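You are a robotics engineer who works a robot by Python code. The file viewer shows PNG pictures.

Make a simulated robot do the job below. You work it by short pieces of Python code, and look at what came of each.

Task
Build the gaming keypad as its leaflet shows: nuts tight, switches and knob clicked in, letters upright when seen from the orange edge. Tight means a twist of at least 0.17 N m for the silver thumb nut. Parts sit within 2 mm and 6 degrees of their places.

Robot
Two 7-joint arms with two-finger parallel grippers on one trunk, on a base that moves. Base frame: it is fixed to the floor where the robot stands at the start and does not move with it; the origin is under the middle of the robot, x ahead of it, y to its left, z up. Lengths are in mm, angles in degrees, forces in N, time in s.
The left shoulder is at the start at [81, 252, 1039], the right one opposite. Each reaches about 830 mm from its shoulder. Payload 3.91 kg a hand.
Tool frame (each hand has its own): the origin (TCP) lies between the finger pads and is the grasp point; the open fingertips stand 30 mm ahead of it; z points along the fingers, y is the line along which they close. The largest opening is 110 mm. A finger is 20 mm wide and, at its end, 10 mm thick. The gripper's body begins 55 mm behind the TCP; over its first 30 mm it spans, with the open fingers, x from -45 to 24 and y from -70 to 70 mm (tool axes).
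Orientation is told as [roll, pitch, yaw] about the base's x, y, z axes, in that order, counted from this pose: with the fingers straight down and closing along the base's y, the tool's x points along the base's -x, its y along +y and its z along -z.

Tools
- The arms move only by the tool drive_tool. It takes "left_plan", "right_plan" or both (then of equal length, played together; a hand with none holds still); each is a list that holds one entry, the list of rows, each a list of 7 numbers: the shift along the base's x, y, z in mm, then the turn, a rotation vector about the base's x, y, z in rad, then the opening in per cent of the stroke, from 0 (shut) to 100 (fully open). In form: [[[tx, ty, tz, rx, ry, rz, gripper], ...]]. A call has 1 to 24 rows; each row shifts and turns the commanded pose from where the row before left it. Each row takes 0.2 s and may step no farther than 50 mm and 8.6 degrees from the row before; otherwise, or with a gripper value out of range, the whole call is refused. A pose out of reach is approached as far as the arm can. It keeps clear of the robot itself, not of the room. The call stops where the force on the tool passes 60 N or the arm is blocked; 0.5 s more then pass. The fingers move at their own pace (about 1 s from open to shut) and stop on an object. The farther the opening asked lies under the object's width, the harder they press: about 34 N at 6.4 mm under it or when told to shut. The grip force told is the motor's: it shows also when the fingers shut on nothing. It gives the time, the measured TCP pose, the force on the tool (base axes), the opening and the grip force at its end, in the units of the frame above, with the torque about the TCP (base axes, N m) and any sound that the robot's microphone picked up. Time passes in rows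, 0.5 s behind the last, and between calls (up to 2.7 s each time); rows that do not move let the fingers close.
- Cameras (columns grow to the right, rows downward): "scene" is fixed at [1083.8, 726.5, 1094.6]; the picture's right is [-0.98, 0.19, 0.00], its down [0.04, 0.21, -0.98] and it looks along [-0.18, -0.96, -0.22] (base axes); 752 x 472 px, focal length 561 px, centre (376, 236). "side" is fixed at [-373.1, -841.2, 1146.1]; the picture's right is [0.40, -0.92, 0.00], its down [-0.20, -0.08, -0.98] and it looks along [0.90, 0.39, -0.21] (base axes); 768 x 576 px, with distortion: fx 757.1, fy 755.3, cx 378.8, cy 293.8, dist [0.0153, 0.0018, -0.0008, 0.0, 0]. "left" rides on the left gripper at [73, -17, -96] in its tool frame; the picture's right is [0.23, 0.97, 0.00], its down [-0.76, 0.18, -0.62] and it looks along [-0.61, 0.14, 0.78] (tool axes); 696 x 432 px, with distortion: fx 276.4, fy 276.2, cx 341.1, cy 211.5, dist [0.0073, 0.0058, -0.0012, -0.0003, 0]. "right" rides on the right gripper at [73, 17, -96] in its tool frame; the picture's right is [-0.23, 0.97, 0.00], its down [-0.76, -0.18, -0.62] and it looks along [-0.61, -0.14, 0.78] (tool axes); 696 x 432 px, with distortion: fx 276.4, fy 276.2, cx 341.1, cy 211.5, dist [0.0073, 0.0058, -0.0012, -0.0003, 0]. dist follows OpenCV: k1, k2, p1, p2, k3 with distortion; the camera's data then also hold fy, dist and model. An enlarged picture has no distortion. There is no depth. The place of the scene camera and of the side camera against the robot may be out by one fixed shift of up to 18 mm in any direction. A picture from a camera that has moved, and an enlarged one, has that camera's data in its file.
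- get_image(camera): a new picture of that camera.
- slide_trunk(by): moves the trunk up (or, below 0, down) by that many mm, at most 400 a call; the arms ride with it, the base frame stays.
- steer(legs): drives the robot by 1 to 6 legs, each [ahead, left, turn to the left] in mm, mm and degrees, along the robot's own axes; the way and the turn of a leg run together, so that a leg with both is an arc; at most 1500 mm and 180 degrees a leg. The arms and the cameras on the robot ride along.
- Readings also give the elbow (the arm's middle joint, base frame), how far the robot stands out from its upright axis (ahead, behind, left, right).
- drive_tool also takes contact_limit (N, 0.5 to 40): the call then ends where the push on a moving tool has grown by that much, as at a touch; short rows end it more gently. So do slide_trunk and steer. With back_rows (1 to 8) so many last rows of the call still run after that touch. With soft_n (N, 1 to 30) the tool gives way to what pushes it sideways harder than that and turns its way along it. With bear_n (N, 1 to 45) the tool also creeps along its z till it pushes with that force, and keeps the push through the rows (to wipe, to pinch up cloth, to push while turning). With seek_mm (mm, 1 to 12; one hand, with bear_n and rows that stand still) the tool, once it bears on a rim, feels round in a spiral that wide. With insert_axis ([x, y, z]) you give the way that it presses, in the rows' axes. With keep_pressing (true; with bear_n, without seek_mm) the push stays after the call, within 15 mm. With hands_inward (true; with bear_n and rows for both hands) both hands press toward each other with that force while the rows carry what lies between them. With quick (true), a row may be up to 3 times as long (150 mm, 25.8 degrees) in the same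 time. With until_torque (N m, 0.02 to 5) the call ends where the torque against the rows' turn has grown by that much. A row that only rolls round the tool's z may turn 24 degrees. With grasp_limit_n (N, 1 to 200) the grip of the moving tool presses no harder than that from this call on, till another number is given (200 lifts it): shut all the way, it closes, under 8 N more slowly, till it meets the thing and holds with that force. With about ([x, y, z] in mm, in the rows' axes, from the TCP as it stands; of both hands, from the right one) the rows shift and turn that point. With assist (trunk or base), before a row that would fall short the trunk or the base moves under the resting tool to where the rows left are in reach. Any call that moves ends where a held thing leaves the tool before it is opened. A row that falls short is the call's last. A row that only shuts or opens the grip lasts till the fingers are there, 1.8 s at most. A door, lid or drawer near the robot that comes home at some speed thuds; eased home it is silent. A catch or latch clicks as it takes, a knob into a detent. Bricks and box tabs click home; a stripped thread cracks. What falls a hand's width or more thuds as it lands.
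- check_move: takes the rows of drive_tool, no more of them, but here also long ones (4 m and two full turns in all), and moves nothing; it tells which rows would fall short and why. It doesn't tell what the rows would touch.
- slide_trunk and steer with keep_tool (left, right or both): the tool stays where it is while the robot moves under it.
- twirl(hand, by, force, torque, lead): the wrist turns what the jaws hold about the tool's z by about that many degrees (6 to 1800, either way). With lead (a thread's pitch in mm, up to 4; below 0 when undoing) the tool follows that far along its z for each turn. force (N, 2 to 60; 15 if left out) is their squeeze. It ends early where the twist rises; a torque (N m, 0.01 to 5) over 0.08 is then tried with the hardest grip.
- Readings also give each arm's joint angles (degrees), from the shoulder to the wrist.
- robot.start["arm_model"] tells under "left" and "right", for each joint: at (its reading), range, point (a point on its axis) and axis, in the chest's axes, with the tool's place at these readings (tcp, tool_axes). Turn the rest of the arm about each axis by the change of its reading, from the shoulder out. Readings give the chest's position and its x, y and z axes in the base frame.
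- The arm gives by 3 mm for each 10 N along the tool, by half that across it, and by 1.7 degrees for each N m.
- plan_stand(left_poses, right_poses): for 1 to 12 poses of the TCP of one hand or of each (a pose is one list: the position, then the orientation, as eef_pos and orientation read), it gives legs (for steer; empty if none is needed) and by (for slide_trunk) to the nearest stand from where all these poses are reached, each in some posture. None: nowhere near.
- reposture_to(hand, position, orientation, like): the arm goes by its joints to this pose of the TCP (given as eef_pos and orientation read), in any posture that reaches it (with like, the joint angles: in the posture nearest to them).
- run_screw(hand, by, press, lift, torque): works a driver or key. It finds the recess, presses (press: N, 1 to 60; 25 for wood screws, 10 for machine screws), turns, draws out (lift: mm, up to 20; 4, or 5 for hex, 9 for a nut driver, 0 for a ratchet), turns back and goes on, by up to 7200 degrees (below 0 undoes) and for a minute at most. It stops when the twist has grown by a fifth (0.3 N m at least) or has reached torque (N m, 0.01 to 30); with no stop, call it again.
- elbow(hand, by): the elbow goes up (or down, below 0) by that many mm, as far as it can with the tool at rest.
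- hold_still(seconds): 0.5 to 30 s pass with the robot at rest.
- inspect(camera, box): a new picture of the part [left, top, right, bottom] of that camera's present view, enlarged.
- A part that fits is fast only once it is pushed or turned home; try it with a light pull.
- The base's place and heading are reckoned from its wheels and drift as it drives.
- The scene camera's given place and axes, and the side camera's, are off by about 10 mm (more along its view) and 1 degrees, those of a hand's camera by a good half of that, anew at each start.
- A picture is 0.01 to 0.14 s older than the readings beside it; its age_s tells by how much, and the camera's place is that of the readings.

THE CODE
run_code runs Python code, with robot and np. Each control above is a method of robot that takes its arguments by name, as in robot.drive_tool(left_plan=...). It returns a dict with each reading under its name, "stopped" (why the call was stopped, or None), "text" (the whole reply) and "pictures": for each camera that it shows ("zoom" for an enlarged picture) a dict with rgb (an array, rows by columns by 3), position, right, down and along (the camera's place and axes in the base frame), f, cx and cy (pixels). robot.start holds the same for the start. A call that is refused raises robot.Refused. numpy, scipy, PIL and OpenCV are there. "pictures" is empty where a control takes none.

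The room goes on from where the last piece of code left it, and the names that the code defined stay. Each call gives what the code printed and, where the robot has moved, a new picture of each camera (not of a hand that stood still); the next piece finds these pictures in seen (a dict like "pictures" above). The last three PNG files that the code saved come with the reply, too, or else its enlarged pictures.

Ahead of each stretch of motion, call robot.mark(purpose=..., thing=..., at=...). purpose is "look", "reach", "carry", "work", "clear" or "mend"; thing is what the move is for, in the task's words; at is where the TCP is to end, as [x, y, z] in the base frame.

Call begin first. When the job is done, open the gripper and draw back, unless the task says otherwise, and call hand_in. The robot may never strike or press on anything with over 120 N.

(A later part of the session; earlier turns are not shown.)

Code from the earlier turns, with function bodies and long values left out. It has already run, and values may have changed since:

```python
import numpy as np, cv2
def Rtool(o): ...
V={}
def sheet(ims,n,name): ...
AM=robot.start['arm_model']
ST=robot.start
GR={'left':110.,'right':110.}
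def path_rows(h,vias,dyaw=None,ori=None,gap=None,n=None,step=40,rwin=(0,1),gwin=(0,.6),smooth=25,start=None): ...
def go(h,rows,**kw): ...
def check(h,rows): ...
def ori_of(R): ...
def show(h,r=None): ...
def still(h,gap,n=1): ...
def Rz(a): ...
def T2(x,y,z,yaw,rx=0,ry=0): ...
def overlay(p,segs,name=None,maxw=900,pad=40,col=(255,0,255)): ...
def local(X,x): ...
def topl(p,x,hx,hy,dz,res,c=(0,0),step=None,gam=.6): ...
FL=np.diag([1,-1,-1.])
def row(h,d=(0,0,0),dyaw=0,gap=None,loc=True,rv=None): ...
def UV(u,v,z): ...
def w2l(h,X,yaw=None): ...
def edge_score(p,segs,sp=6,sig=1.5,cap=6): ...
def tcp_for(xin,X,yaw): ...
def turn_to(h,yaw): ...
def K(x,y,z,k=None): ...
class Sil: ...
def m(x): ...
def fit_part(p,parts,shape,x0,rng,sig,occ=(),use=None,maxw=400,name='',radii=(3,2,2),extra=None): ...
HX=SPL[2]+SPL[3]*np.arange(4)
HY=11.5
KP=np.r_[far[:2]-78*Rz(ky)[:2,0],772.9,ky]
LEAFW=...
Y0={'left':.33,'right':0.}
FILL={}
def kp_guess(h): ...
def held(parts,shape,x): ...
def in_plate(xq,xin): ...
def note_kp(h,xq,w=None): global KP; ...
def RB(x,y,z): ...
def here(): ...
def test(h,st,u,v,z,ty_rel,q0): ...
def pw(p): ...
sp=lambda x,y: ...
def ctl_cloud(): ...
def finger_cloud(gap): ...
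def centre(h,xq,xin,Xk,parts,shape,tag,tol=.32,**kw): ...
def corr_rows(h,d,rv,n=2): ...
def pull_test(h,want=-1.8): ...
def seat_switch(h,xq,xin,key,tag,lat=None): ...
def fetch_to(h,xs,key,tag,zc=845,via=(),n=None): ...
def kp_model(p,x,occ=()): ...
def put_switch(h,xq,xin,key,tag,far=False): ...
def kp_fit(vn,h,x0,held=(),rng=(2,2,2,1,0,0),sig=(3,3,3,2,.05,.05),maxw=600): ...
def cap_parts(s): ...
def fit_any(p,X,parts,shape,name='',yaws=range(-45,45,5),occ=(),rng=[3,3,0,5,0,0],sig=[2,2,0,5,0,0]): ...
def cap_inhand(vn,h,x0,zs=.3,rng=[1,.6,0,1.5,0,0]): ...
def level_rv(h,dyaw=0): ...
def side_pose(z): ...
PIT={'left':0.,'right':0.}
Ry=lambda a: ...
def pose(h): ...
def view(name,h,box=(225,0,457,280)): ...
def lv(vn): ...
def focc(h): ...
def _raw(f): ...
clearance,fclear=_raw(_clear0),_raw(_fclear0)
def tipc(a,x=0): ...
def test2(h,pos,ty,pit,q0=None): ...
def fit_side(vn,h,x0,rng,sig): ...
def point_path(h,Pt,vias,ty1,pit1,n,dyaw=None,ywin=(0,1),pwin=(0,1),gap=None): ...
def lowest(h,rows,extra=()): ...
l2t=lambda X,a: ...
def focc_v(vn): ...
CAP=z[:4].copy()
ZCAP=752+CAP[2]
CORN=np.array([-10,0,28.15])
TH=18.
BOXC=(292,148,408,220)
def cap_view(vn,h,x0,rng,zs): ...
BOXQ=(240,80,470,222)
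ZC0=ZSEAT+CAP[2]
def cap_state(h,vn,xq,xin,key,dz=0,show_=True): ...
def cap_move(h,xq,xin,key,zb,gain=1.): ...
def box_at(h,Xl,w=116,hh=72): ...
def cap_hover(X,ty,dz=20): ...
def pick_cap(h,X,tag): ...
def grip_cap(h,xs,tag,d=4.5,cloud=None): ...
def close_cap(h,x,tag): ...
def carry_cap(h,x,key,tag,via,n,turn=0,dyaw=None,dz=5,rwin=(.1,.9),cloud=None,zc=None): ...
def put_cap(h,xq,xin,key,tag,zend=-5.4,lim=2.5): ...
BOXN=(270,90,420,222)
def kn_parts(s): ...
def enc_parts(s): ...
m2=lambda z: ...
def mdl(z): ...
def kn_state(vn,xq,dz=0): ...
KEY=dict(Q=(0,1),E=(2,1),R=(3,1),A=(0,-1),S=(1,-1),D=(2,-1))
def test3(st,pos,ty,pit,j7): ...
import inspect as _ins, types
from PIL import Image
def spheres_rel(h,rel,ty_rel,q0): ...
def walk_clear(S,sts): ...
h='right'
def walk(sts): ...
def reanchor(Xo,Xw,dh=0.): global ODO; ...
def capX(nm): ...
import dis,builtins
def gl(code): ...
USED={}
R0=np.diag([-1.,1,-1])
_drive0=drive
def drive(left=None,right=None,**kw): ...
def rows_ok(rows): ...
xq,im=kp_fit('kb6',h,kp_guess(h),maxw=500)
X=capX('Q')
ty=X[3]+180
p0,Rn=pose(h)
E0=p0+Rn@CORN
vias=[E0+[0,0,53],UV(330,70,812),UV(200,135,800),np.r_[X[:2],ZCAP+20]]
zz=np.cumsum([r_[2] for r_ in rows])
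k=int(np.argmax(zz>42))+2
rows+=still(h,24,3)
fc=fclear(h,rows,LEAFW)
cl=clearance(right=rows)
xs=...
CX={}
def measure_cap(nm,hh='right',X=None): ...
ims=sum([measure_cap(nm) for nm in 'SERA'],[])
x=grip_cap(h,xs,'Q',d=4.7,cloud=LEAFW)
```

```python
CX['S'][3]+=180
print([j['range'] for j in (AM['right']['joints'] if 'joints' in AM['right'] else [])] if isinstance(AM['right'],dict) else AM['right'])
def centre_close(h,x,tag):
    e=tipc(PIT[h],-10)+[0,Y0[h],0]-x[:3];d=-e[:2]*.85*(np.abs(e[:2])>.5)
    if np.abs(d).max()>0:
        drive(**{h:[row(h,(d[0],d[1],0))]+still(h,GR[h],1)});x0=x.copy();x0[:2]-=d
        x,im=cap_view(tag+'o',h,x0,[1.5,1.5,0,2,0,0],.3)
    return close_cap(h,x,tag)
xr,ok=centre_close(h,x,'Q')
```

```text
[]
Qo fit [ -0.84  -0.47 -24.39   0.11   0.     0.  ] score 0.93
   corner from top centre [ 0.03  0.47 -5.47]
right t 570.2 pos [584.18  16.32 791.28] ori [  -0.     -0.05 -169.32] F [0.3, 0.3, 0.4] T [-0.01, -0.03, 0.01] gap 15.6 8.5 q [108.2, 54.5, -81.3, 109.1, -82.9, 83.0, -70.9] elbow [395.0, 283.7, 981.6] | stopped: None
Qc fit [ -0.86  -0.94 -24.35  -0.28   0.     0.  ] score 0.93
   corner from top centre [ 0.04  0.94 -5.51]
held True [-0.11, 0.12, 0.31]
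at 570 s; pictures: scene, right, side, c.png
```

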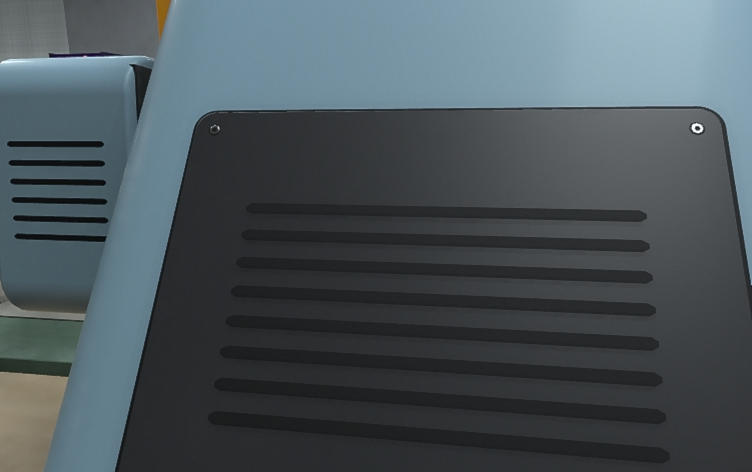

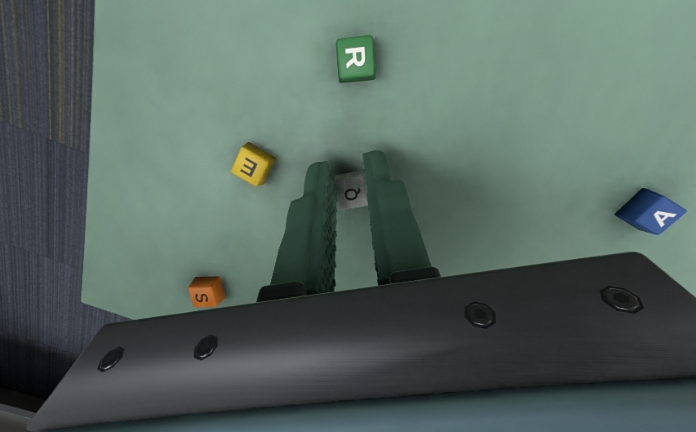

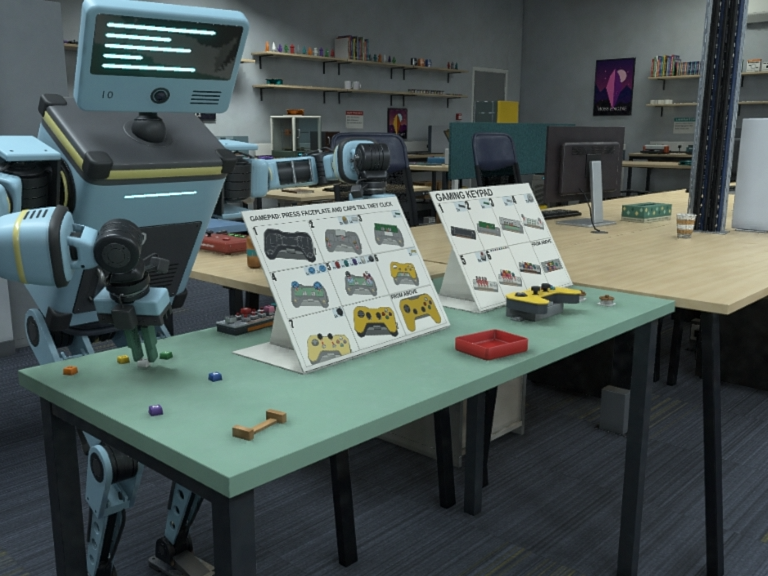

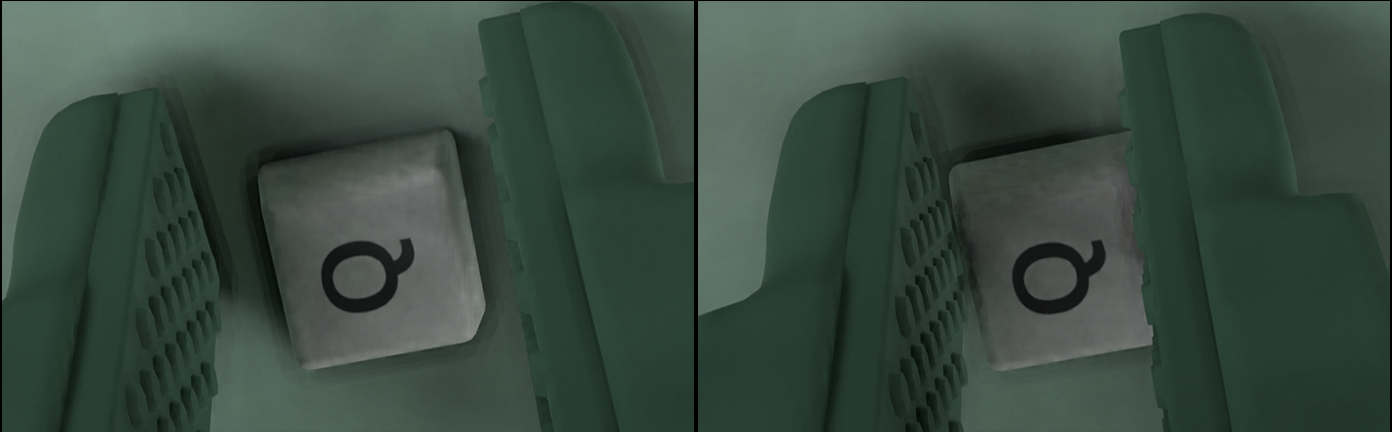

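```python
p0=pose(h)[0]
xq,xr=carry_cap(h,xr,KEY['Q'],'Q',[p0+[0,0,22],UV(290,85,828)],15,turn=0,dz=5,cloud=LEAFW,zc=836)
```

```text
room (np.float64(79.0), 8) turn -29 rows 24.0 2.4
clearance {'left': (86, 0, 10), 'right': (79, 8, 14), 'between': (259, 14)} q end {'left': [119.0, 100.0, -75.0, 125.0, -83.0, 98.0, -60.0], 'right': [112.0, 17.0, -85.0, 118.0, -100.0, 79.0, 6.0]}
right t 573.9 pos [871.67  -2.98 827.83] ori [ -0.35  -0.12 162.11] F [-0.2, -0.1, -0.7] T [0.01, 0.01, 0.0] gap 15.6 7.8 q [112.4, 16.7, -84.6, 118.3, -100.1, 79.1, 5.6] elbow [523.1, 108.0, 975.9] | stopped: None
in hand fit [ -0.88  -0.97 -24.35  -0.37   0.     0.  ] score 0.92
Qh plate [ 46.7  -14.28 -53.37  -0.5   -0.37  -0.14] n 415 score 0.99
off stem [0.23 1.2  5.62] yaw 0.12697515040042617
at 574 s; pictures: scene, right, side, b.png
```

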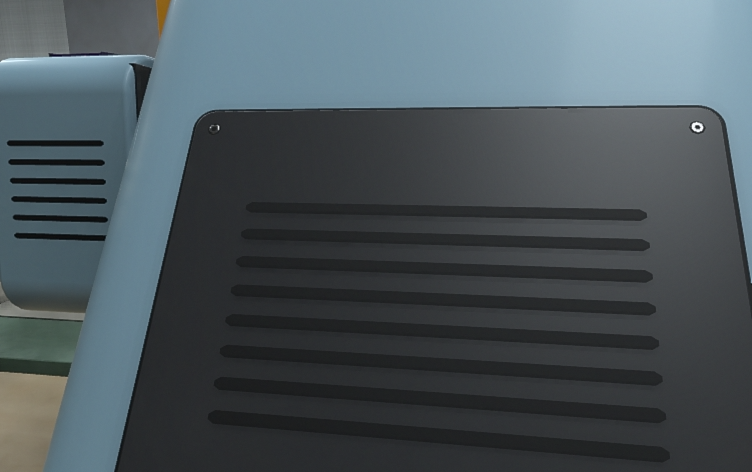

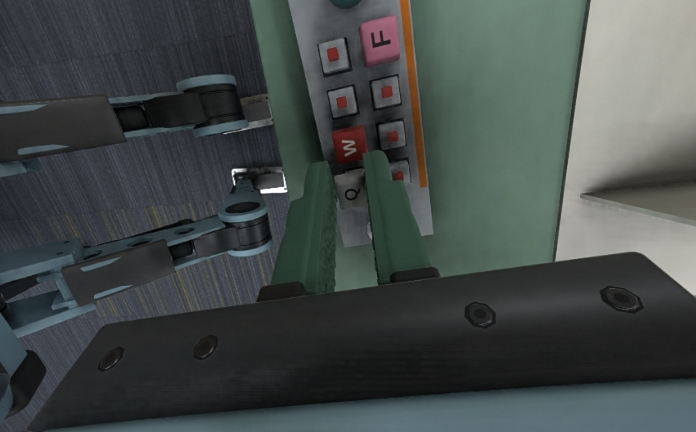

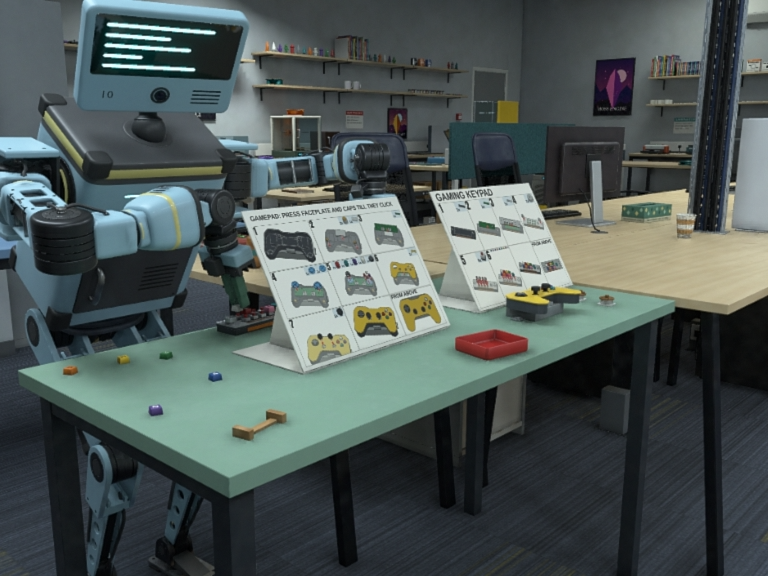

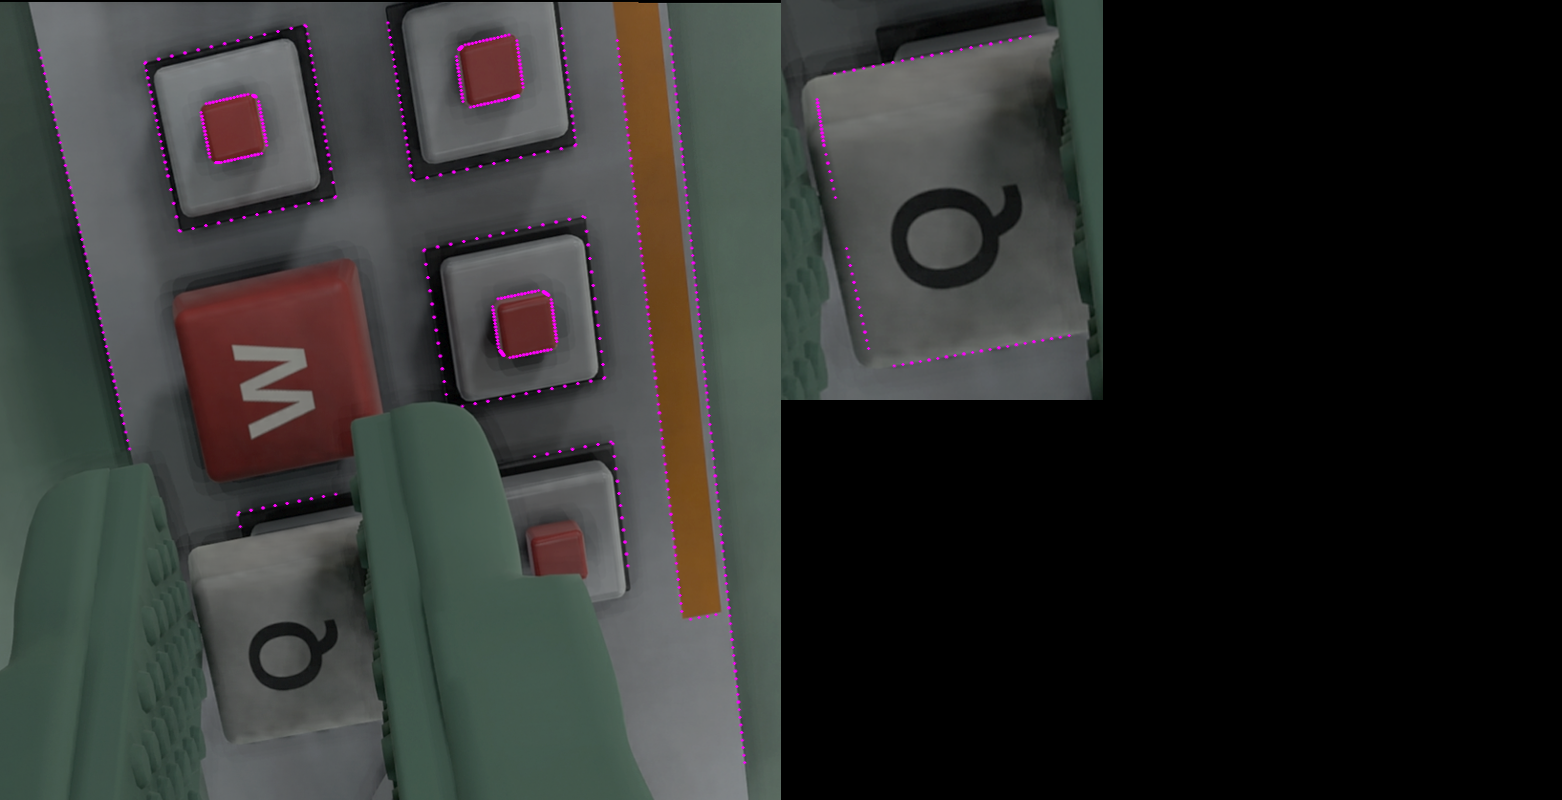

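```python
def letter_c(vn,x,res=.04,half=5.6):
    im=topl(lv(vn),np.array(x[:4]),half,half,0,res,gam=.6).astype(float);g=cv2.GaussianBlur(im.mean(2),(0,0),1)
    light=V[vn].get('light',None)
    kern=cv2.getStructuringElement(cv2.MORPH_ELLIPSE,(71,71))
    th_=cv2.morphologyEx(g.astype(np.float32),cv2.MORPH_TOPHAT,kern);bh=cv2.morphologyEx(g.astype(np.float32),cv2.MORPH_BLACKHAT,kern)
    d=th_ if LIGHT[vn[0]] else bh
    m_=(d>.5*np.percentile(d,92)).astype(np.uint8);n,lab,st_,cen=cv2.connectedComponentsWithStats(m_)
    k=1+np.argmax(st_[1:,4]*(np.abs(cen[1:]-len(g)/2).max(1)<50));c=cen[k]
    return np.array([-half+c[0]*res,half-c[1]*res]),st_[k,4]*res*res,(lab==k).astype(np.uint8)*255
LIGHT=dict(Q=0,E=0,S=0,F=0,R=1,A=1,D=1,W=1);LC={}
def by_letter(vn,x):
    x=np.array(x,float)
    for it in range(2):
        c,ar,m_=letter_c(vn,x);x[:2]+=Rz(x[3])[:2,:2]@(c-LC[vn[0]][0])
    print('   by letter',x[:4],'area ratio %.3f'%(ar/LC[vn[0]][1]));return x
LC['Q']=letter_c('Qa',xs);print(LC['Q'][:2])
for vn,x_ in (('Qo',[-.84,-.47,-24.39,.11,0,0]),('Qc',xr),('Qh',xr)): x2=by_letter(vn,x_)
p_=lv('Qh');g=Sil(cap_parts,CAP,local(p_['position'],x2))(CAP)
sheet([overlay(p_,T2(*x2)(g),maxw=500,pad=25),np.dstack([LC['Q'][2]]*3),np.dstack([letter_c('Qh',x2)[2]]*3)],3,'a.png')
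print(in_plate(xq,x2)-[HX[0],HY,ZC0])
```

```text
(array([0.06, 0.29]), np.float64(21.7088))
   by letter [ -0.88  -0.47 -24.39   0.11] area ratio 1.016
   by letter [ -0.92  -0.05 -24.35  -0.37] area ratio 1.015
   by letter [ -0.94  -0.01 -24.35  -0.37] area ratio 1.014
[0.17 2.16 5.62]
at 574 s; pictures: a.png
```

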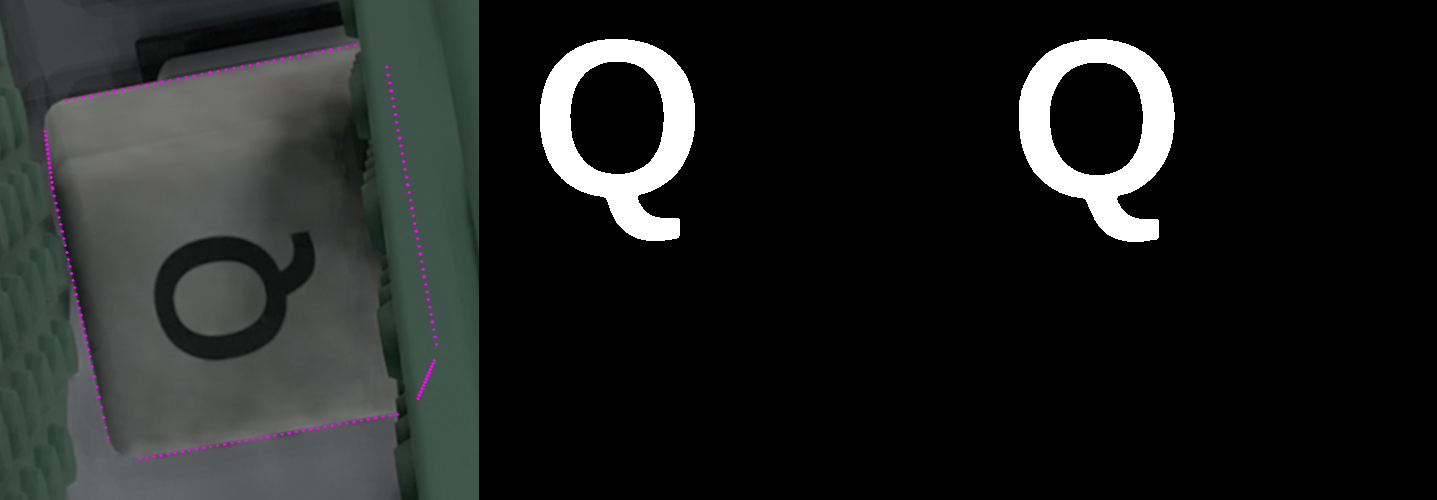

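```python
def inhand(vn,h,x0):
    x=by_letter(vn,x0);x2,im=fit_part(lv(vn),cap_parts,CAP,x,None,[.5,0,0,3,0,0],occ=focc(h),name='in hand',radii=(2,2));x[3]=x2[3];return x,im
def cap_state(h,vn,xq,xin,key,dz=0,show_=True):
    view(vn,h,BOXN);x2,im=inhand(vn,h,xin)
    xq,im2=kp_fit(vn,h,xq+[0,0,dz,0,0,0],held(cap_parts,CAP,x2),rng=(1.5,1.5,2.5,.5,0,0),maxw=700)
    e=in_plate(xq,x2)-[HX[key[0]],key[1]*HY,ZC0];print('base from stem top',e,'yaw %.2f'%((x2[3]-xq[3]+45)%90-45));sheet([im2,im],2,'a.png');return xq,x2,e
def carry_cap(h,x,key,tag,via,n,turn=0,dyaw=None,dz=5,rwin=(.1,.9),cloud=None,zc=None):
    hole=np.array([HX[key[0]],key[1]*HY,0]);tg,ty=tcp_for(x,K(*hole[:2],ZC0+dz),KP[3]-turn);dy=turn_to(h,ty) if dyaw is None else dyaw+(turn_to(h,ty)-dyaw+180)%360-180
    rows=path_rows(h,[*via,np.r_[tg[:2],zc or tg[2]+4],tg],dyaw=dy,ori=[0,0,ty],n=n,rwin=rwin,smooth=22)+still(h,0,3)
    fc=fclear(h,rows,LEAFW);print('room',fc,'turn',round(dy));cl=clearance(right=rows)
    if fc[0]<15 or cl[h][0]<15 or not rows_ok(rows): return None,x
    robot.mark(purpose='carry',thing=tag+' cap',at=list(map(float,tg)))
    r=go(h,rows)
    if r['stopped'] or ST[h+'_finger_gap']<13: return None,x
    view(tag+'h',h,BOXQ);x2,im=inhand(tag+'h',h,x)
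    xq,im2=kp_fit(tag+'h',h,kp_guess(h),held(cap_parts,CAP,x2),rng=(3,3,3,1,0,0),maxw=800);sheet([im2,im],2,'b.png');note_kp(h,xq)
    print('off stem',in_plate(xq,x2)-hole-[0,0,ZC0],'yaw',(x2[3]-xq[3]+45)%90-45);return xq,x2
def close_cap(h,x,tag):
    r=drive(**{h:[row(h,gap=0)]+still(h,0,1)},grasp_limit_n=8)
    robot.mark(purpose='carry',thing=tag+' cap',at=list(map(float,pose(h)[0]+[0,0,3])))
    r=go(h,[row(h,(0,0,1.2)),row(h,(0,0,1.8))]+still(h,0,2));g=ST[h+'_finger_gap']
    view(tag+'c',h,BOXC);xb,im=inhand(tag+'c',h,np.r_[x[0],Y0[h],x[2],x[3],0,0]);sheet([V[tag+'o']['rgb'],V[tag+'c']['rgb']],2,'c.png')
    ok=abs(xb[0]-x[0])<.45 and g>14.5 and abs(ST[h+'_mean force'][2])<.9;print('held',ok,ST[h+'_mean force'],'corner',tipc(PIT[h],-10)-xb[:3]);return xb,ok
xr=x2
xq,e,ok=put_cap(h,xq,xr,KEY['Q'],'Q',zend=-4.0);print(ok);show(h)
```

```text
by letter [ -0.97  -0.02 -24.35  -0.37] area ratio 1.011
in hand fit [ -0.89  -0.02 -24.35  -0.12   0.     0.  ] score 0.99
Qn0 plate [ 47.37 -10.28 -48.57  -0.01  -0.25  -0.14] n 326 score 0.99
base from stem top [-0.43 -1.35  0.78] yaw -0.11
   by letter [ -0.97  -0.02 -24.35  -0.37] area ratio 1.015
in hand fit [ -0.89  -0.02 -24.35  -0.17   0.     0.  ] score 0.98
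Qn1 plate [ 47.4  -11.38 -48.57  -0.03  -0.25  -0.07] n 322 score 0.99
base from stem top [-0.48 -0.26  0.73] yaw -0.14
STOPPED stopped in row 6 (right hand): the force on the tool changed by as much as was asked; the commanded pose now lies on the row's line, as far along as the tool got
[-0.2, -0.2, -0.7]
   by letter [ -0.95  -0.02 -24.35  -0.37] area ratio 1.015
in hand fit [ -0.89  -0.02 -24.35  -0.15   0.     0.  ] score 1.00
Qd0 plate [ 46.82 -11.77 -45.85  -0.04  -0.29  -0.12] n 315 score 1.00
base from stem top [ 0.13  0.11 -1.95] yaw -0.11
STOPPED stopped in row 4 (right hand): the force on the tool changed by as much as was asked; the commanded pose now lies on the row's line, as far along as the tool got
[-1.4, -0.9, -0.7]
   by letter [ -0.94  -0.02 -24.35  -0.37] area ratio 1.016
in hand fit [ -0.89  -0.02 -24.35  -0.19   0.     0.  ] score 1.00
Qd1 plate [ 46.81 -11.77 -44.16  -0.04  -0.28  -0.19] n 315 score 1.00
base from stem top [ 0.15  0.11 -3.58] yaw -0.15
True
right t 578.7 pos [870.09  -3.97 817.25] ori [ -0.25  -0.19 161.67] F [-1.4, -0.9, -0.7] T [0.04, 0.03, 0.01] gap 15.6 8.5 q [111.5, 16.8, -85.3, 117.8, -101.3, 78.6, 5.5] elbow [522.7, 108.5, 969.5] | stopped: stopped in row 4 (right hand): the force on the tool changed by as much as was asked; the commanded pose now lies on the row's line, as far along as the tool got
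at 579 s; pictures: scene, right, side, a.png
```

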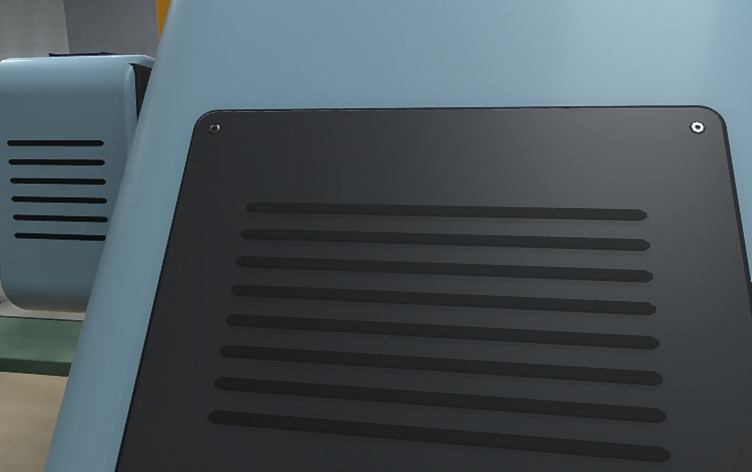

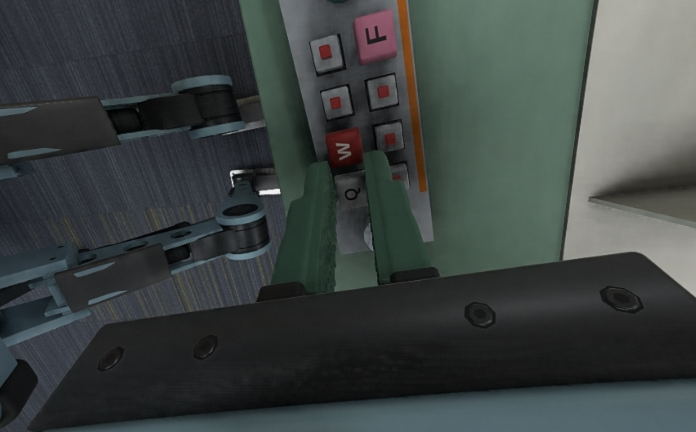

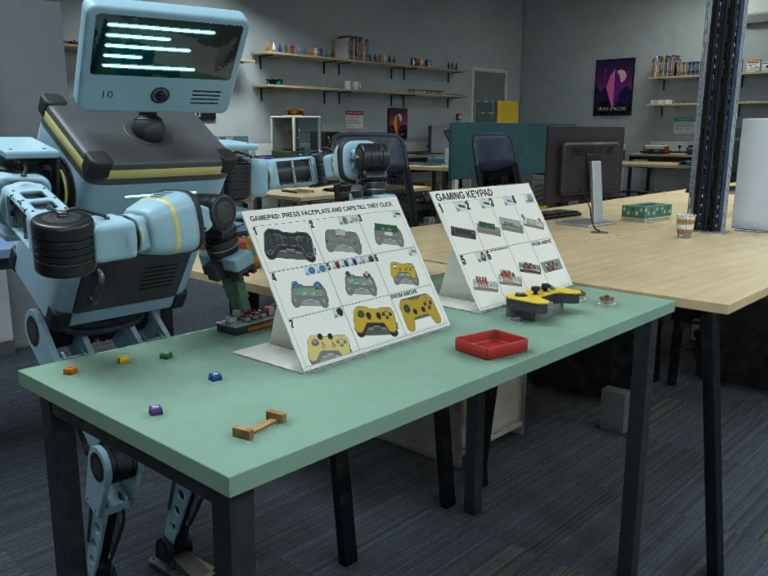

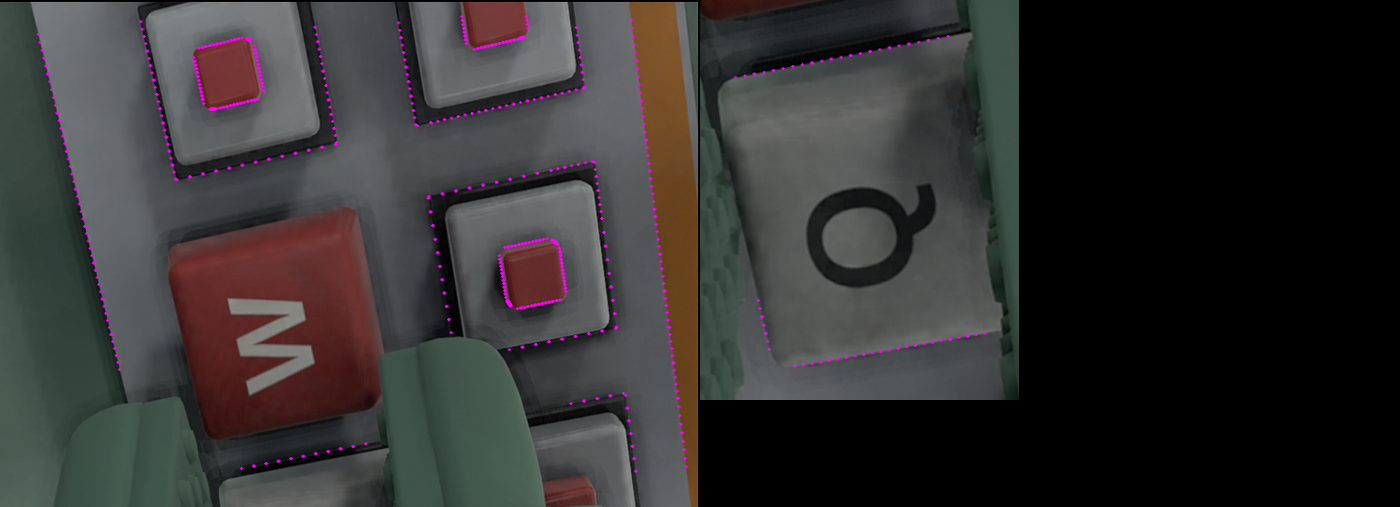

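```python
def cap_check(vn,h,xq,key,name=''):
    """height of a loose cap on its stem: place fixed by the stem, height and yaw fitted; then a free fit"""
    p_=lv(vn);best=None
    for z in np.arange(15,26,.25):
        X=np.r_[T2(*xq)([HX[key[0]],key[1]*HY,z]),xq[3],0,0]
        oc=[((q_-X[:3])@Rz(X[3]),r_) for q_,r_ in focc_v(vn)];g=Sil(cap_parts,CAP,local(p_['position'],X),oc)(CAP)
        s_=edge_score(p_,T2(*X)(g),sp=3,sig=2.5)
        if best is None or s_>best[0]: best=(s_,z,X)
    x,im=fit_part(p_,cap_parts,CAP,best[2],None,[1,1,3,3,0,0],occ=focc_v(vn),name=name,radii=(3,2,2))
    e=in_plate(xq,x)-[HX[key[0]],key[1]*HY,18.2];print(name,'top on stem %.2f (score %.2f); free fit off seat'%(best[1],best[0]),e,'yaw %.1f'%((x[3]-xq[3]+45)%90-45));return best[1],e,im
robot.mark(purpose='clear',thing='Q cap',at=list(map(float,pose(h)[0])))
r=drive(right=[row(h,gap=20.5)]+still(h,20.5,2));show(h)
view('Qr',h,BOXQ);xq,im2=kp_fit('Qr',h,xq,held(cap_parts,CAP,xr),maxw=700)
zt,e,im=cap_check('Qr',h,xq,KEY['Q'],'Q');zt,e,im3=cap_check('Qr',h,xq,(1,1),'W');by_letter('Qr',xr);sheet([im2,im,im3],3,'a.png')
```

```text
right t 579.7 pos [870.11  -3.97 817.24] ori [ -0.25  -0.18 161.67] F [-0.4, 0.1, -0.1] T [-0.03, 0.02, 0.02] gap 20.5 0.2 q [111.5, 16.8, -85.3, 117.8, -101.3, 78.6, 5.5] elbow [522.7, 108.5, 969.5] | stopped: None
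Qr plate [ 46.82 -11.8  -44.21  -0.07  -0.3   -0.18] n 392 score 0.99
Q fit [ -0.85  -0.16 -25.47   0.25   0.     0.  ] score 0.98
Q top on stem 18.75 (score 0.93); free fit off seat [ 0.23 -0.02  0.75] yaw 0.3
W fit [ 21.06  -0.12 -25.26   0.09   0.     0.  ] score 0.99
W top on stem 18.25 (score 0.96); free fit off seat [0.17 0.04 0.89] yaw 0.2
   by letter [ -0.61  -0.2  -24.35  -0.37] area ratio 0.974
at 580 s; pictures: scene, right, side
```

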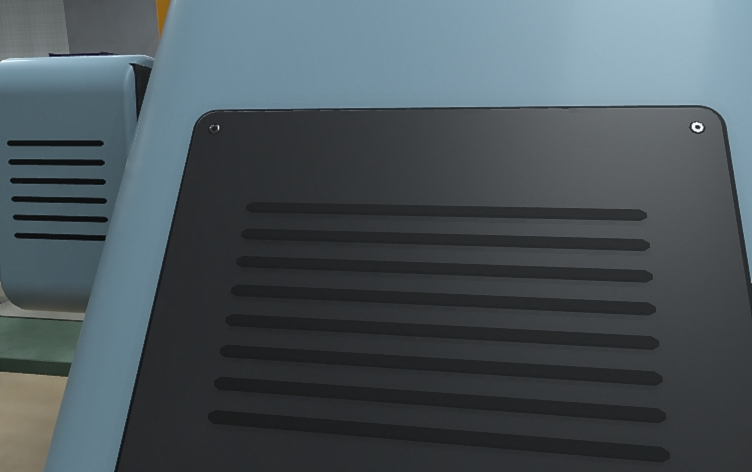

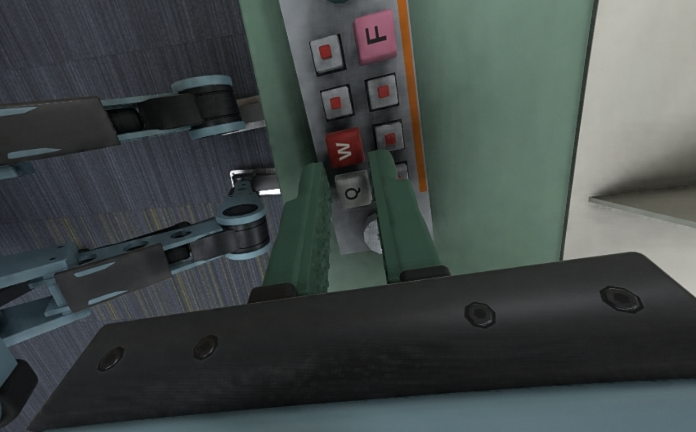

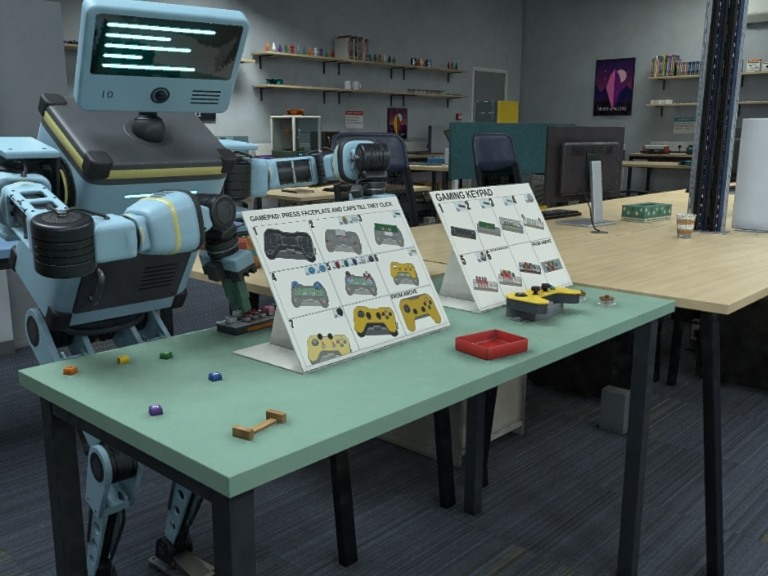

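```python
FILL[KEY['Q']]='cap';note_kp(h,xq);print(KP)
print(AM['right'] if len(str(AM['right']))<2500 else list(AM['right']))
X=CX['S'];key=KEY['S']
for turn,j7,j7b in ((90,-150,107),(-90,30,-83),(0,120,6),(180,-60,-170)):
    ty=X[3]+180-turn;hov=cap_hover(X,ty,-4)
    a=test2(h,hov,ty,TH,[109,70,-86,130,-98,88,j7])
    ty2=KP[3]-turn+180;b=test2(h,cap_hover(K(HX[key[0]],key[1]*HY,18.2),ty2,-4),ty2,TH,[116,0,-93,100,-98,88,j7b])
    print(turn,round(ty),a[:2],a[2][0],'| place',round(ty2),b[:2],b[2][0],b[3:])
sheet([im2,im],2,'b.png')
```

```text
[911.43 -30.37 773.57 -18.39]
{'at': [123.09, 37.33, -53.78, 134.0, -63.7, 115.16, -77.45], 'range': [[-66.0, 170.0], [-23.0, 147.0], [-147.0, 147.0], [2.0, 144.0], [-164.0, 164.0], [-115.0, 115.0], [-172.0, 172.0]], 'point': [[20.0, -182.0, 0.0], [20.0, -252.0, 0.0], [86.5, -312.5, 43.3], [244.3, -434.6, 167.3], [221.2, -347.5, 216.8], [137.7, -163.1, 268.4], [168.2, -163.0, 222.6]], 'axis': [[0.0, -1.0, 0.0], [0.5459, 0.0, -0.8378], [0.6662, -0.6064, 0.4341], [-0.7406, -0.4699, 0.4803], [-0.3999, 0.8827, 0.2468], [-0.8121, -0.2165, -0.5418], [0.5546, 0.0022, -0.8321]], 'slides': [False, False, False, False, False, False, False], 'tcp': [243.0, -162.7, 110.3], 'tool_axes': [[-0.8321, 0.0009, -0.5546], [-0.0005, 1.0, 0.0023], [0.5546, 0.0022, -0.8321]]}
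90 272 ([111, 63, -87, 118, -90, 101, -150], np.float64(0.0)) (192, 14) | place 72 ([123, 2, -96, 112, -110, 90, 107], np.float64(0.0)) (101, 15) ('elbow z', 1030)
-90 452 ([106, 83, -86, 136, -111, 66, 31], np.float64(0.0)) (264, 15) | place 252 ([114, 2, -86, 91, -82, 96, -95], np.float64(0.0)) (29, 14) ('elbow z', 983)
0 362 ([110, 67, -89, 134, -115, 98, 132], np.float64(0.0)) (208, 14) | place 162 ([113, 13, -86, 111, -100, 77, 3], np.float64(0.0)) (73, 8) ('elbow z', 976)
180 182 ([107, 76, -83, 120, -81, 78, -75], np.float64(0.0)) (253, 15) | place -18 ([123, -7, -96, 94, -90, 102, -172], np.float64(8.8)) (88, 14) ('elbow z', 1030)
at 580 s; pictures: b.png
```

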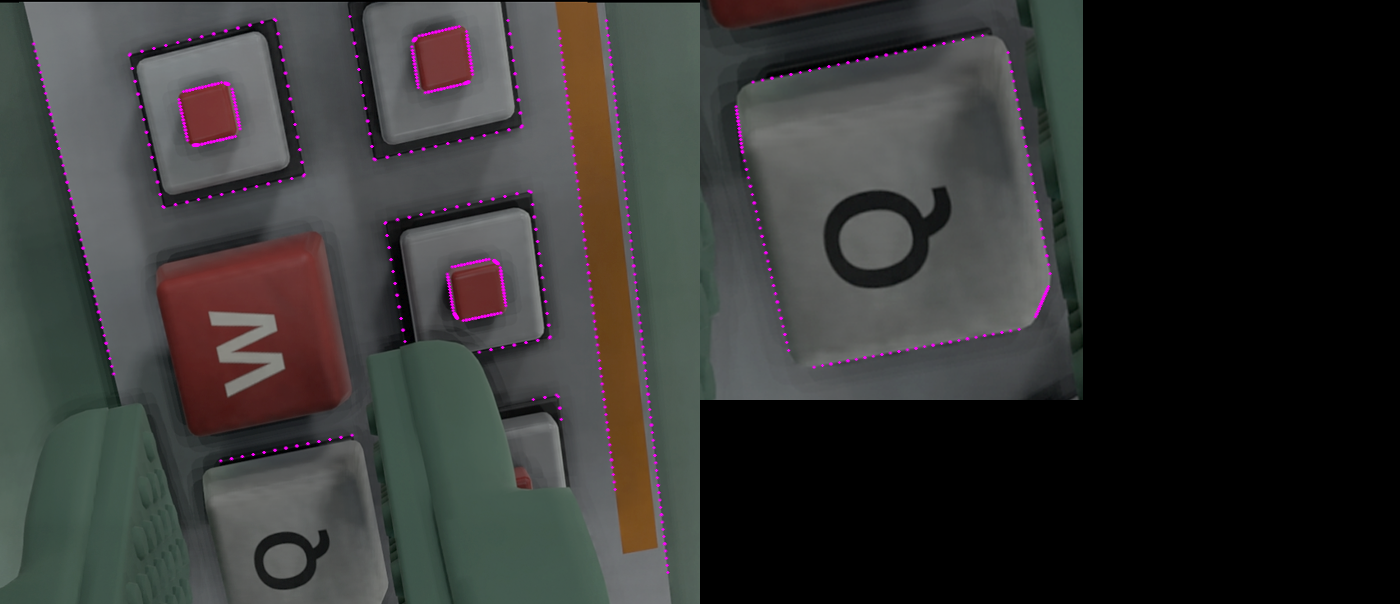

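```python
def goto_cap(nm,turn,via,n,dyaw=None,zc=834,gap=24,rwin=(.15,.95)):
    X=CX[nm];ty=X[3]+180-turn;hov=cap_hover(X,ty,18);p0=pose(h)[0]
    dy=turn_to(h,ty) if dyaw is None else dyaw+(turn_to(h,ty)-dyaw+180)%360-180
    rows=path_rows(h,[np.r_[p0[:2],zc],*via,hov],dyaw=dy,ori=[0,0,ty],gap=GR[h],n=n,rwin=rwin,smooth=14)
    zz=p0[2]+np.cumsum([r_[2] for r_ in rows]);k=int(np.argmax(zz>p0[2]+8))+1
    for r_ in rows[k:]: r_[6]=gap/1.1
    rows=rows+still(h,gap,3);print('turn',round(dy),'low',lowest(h,rows)[:8],np.round(rows[0][:3],1));fc=fclear(h,rows,LEAFW);print('room',fc);cl=clearance(right=rows)
    t_=robot.check_move(right_plan=[rows[:24]])['text'];print(t_)
    if fc[0]<15 or cl[h][0]<15 or not rows_ok(rows) or 'every row is in reach' not in t_: return None
    robot.mark(purpose='reach',thing=nm+' cap',at=list(map(float,hov)))
    r=go(h,rows)
    if r['stopped']: return None
    xs=pick_cap(h,X,nm);LC[nm]=letter_c(nm+'a',xs);print('letter',LC[nm][:2]);return xs
xs=goto_cap('E',0,[UV(330,72,836),UV(190,85,822)],15)
```

```text
turn 76 low [48.8, 52.3, 52.7, 53.2, 53.7, 53.0, 50.8, 48.5] [-2.1  0.4 13.6]
room (np.float64(67.9), 6)
clearance {'left': (86, 0, 10), 'right': (68, 6, 14), 'between': (261, 0)} q end {'left': [119.0, 100.0, -75.0, 125.0, -84.0, 97.0, -60.0], 'right': [109.0, 54.0, -81.0, 117.0, -81.0, 97.0, -107.0]}
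every row is in reach
max row 23.3 6.33 n 18
right t 583.4 pos [599.55  70.16 812.21] ori [   0.12   -0.01 -122.34] F [-0.1, 0.5, 0.1] T [0.01, -0.01, 0.02] gap 23.7 0.2 q [109.4, 53.7, -80.9, 116.8, -81.4, 97.0, -106.9] elbow [393.2, 278.0, 987.9] | stopped: None
E fit [ -2.68   0.9  -49.19  -0.03   0.     0.  ] score 1.00
letter yaw in hand -0.0
letter (array([-0.62, -0.04]), np.float64(31.0608))
at 583 s; pictures: scene, right, side, b.png
```

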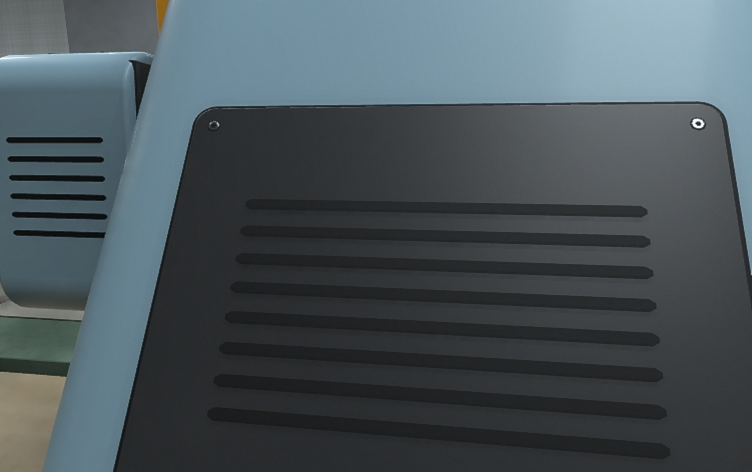

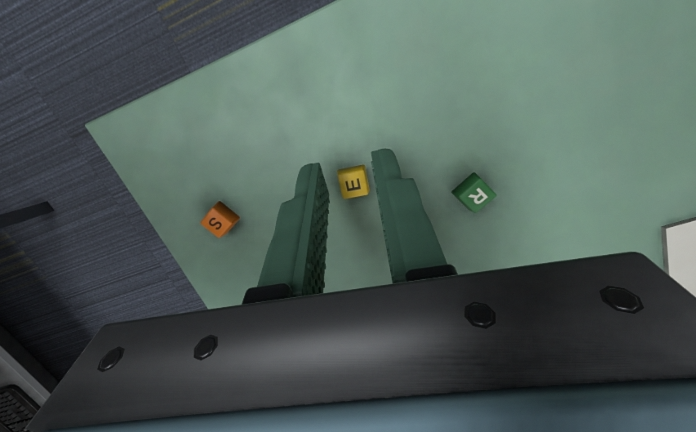

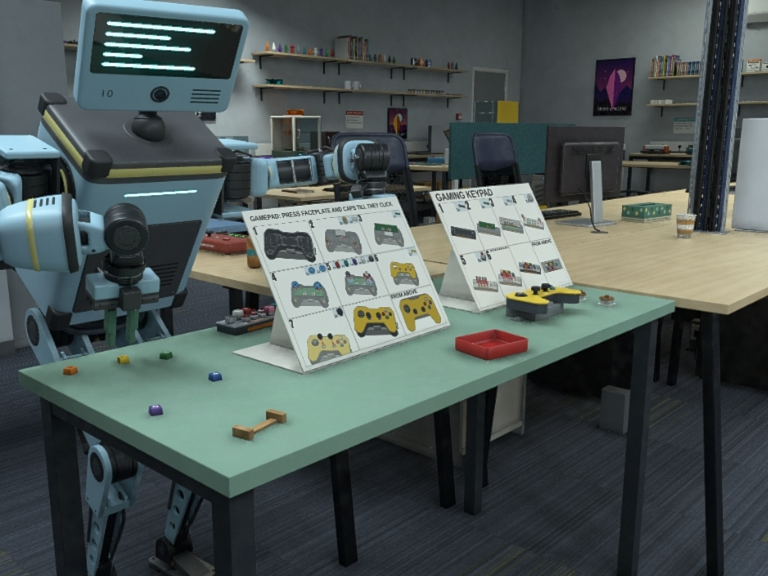

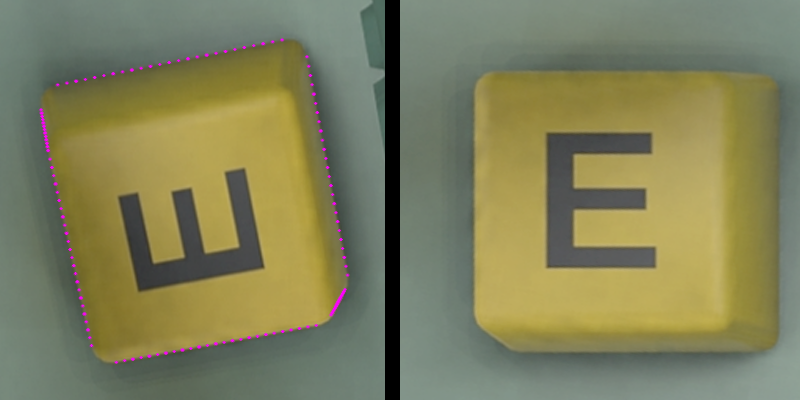

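```python
def biased(xs,w):
    x=xs.copy();x[:3]+=np.r_[w,0]@pose(h)[1]@FL;return x
x=grip_cap(h,biased(xs,[.75,1.2]),'E',d=4.3,cloud=LEAFW)
e=tipc(TH,-10)-x[:3];print('world off',pose(h)[1]@FL@e)
if x is not None and 3<-e[2]<5.8 and np.abs(e[:2]).max()<2: xr,ok=centre_close(h,x,'E')
```

```text
room (np.float64(131.3), 0)
Eo fit [ -0.6    0.48 -24.71  -0.03   0.     0.  ] score 1.00
   corner from top centre [-0.21 -0.48 -5.16]
world off [ 0.3  -0.45 -5.15]
right t 586.8 pos [598.43  70.54 790.2 ] ori [   0.13   -0.14 -122.37] F [-0.5, -0.5, -0.3] T [0.02, -0.01, 0.03] gap 15.7 8.3 q [107.1, 53.5, -81.8, 116.0, -84.0, 95.2, -108.0] elbow [398.4, 277.2, 980.4] | stopped: None
   by letter [ -0.68  -0.05 -24.71  -0.03] area ratio 1.018
in hand fit [ -0.66  -0.05 -24.71  -0.21   0.     0.  ] score 0.99
held True [-0.14, 0.11, -0.28] corner [-0.13  0.05 -5.16]
at 587 s; pictures: scene, right, side, a.png, c.png
```

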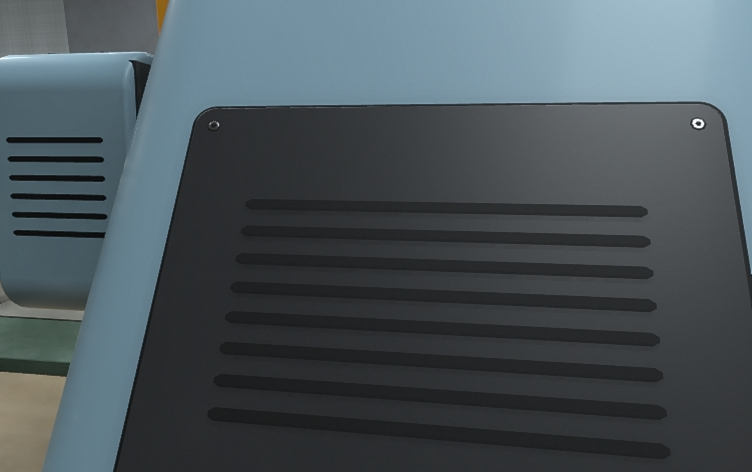

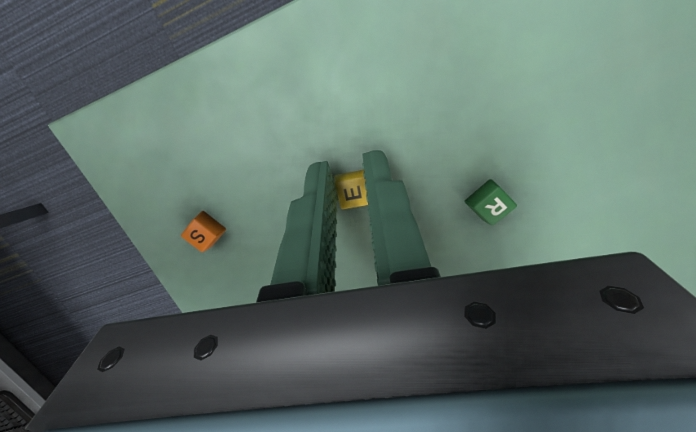

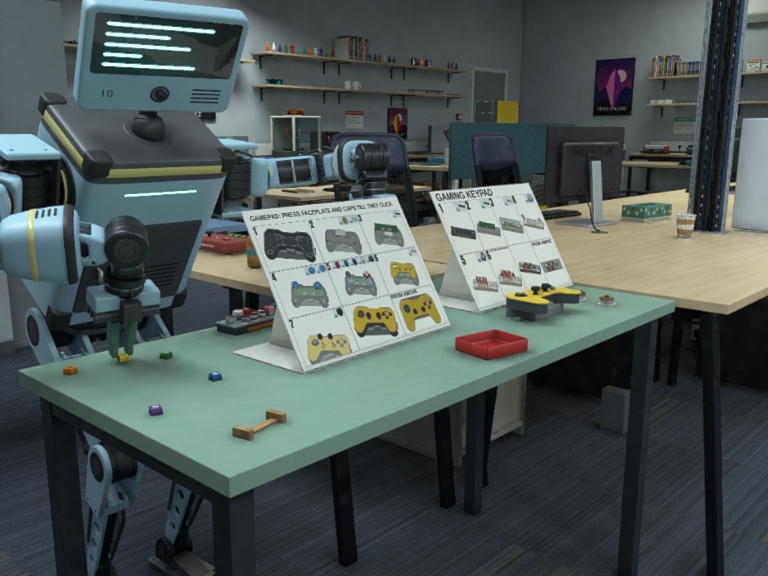

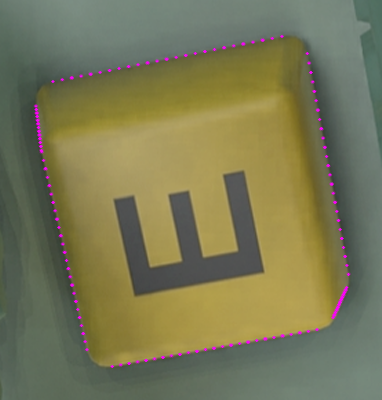

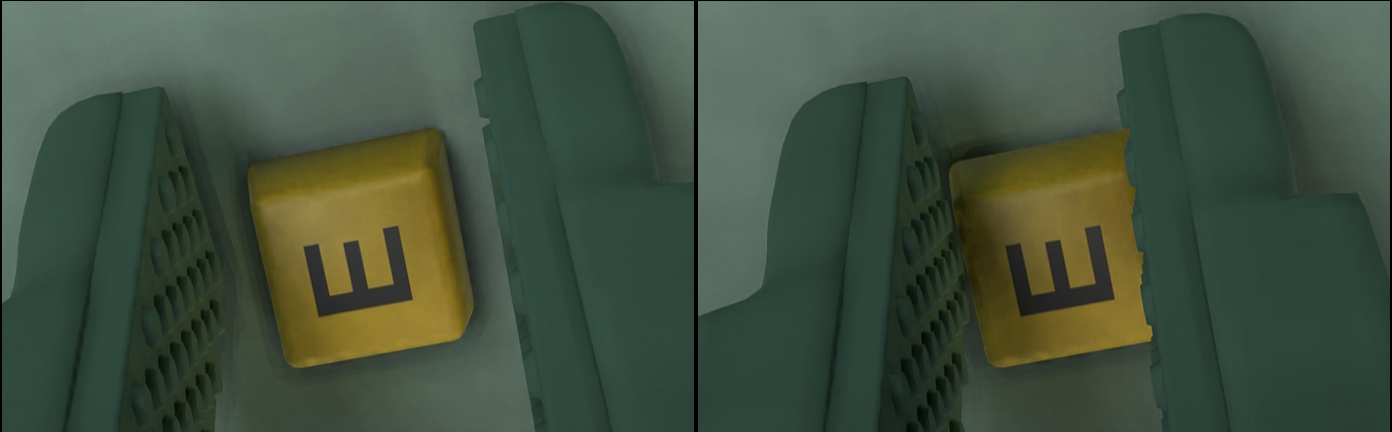

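```python
p0=pose(h)[0]
xq,xr=carry_cap(h,xr,KEY['E'],'E',[p0+[0,0,22],UV(330,72,838)],17,turn=0,dz=5,zc=838)
```

```text
room (np.float64(60.3), 8) turn -76
clearance {'left': (86, 0, 10), 'right': (60, 8, 14), 'between': (216, 16)} q end {'left': [119.0, 100.0, -76.0, 125.0, -84.0, 97.0, -60.0], 'right': [111.0, 9.0, -84.0, 112.0, -102.0, 81.0, 7.0]}
max row 24.4 5.57 n 20
right t 590.9 pos [912.71 -17.16 826.33] ori [ -0.28   0.14 161.93] F [0.0, -1.0, 0.6] T [0.01, -0.06, -0.01] gap 15.7 8.6 q [113.0, 9.2, -85.4, 112.3, -100.9, 78.6, 7.5] elbow [563.3, 87.1, 978.3] | stopped: None
   by letter [ -0.73   0.04 -24.71  -0.21] area ratio 1.001
in hand fit [ -0.73   0.04 -24.71  -0.24   0.     0.  ] score 1.00
Eh plate [  2.9  -12.18 -53.91  -0.31  -0.28   0.11] n 186 score 0.98
off stem [0.18 0.55 5.65] yaw 0.0704831072162122
at 591 s; pictures: scene, right, side, b.png
```

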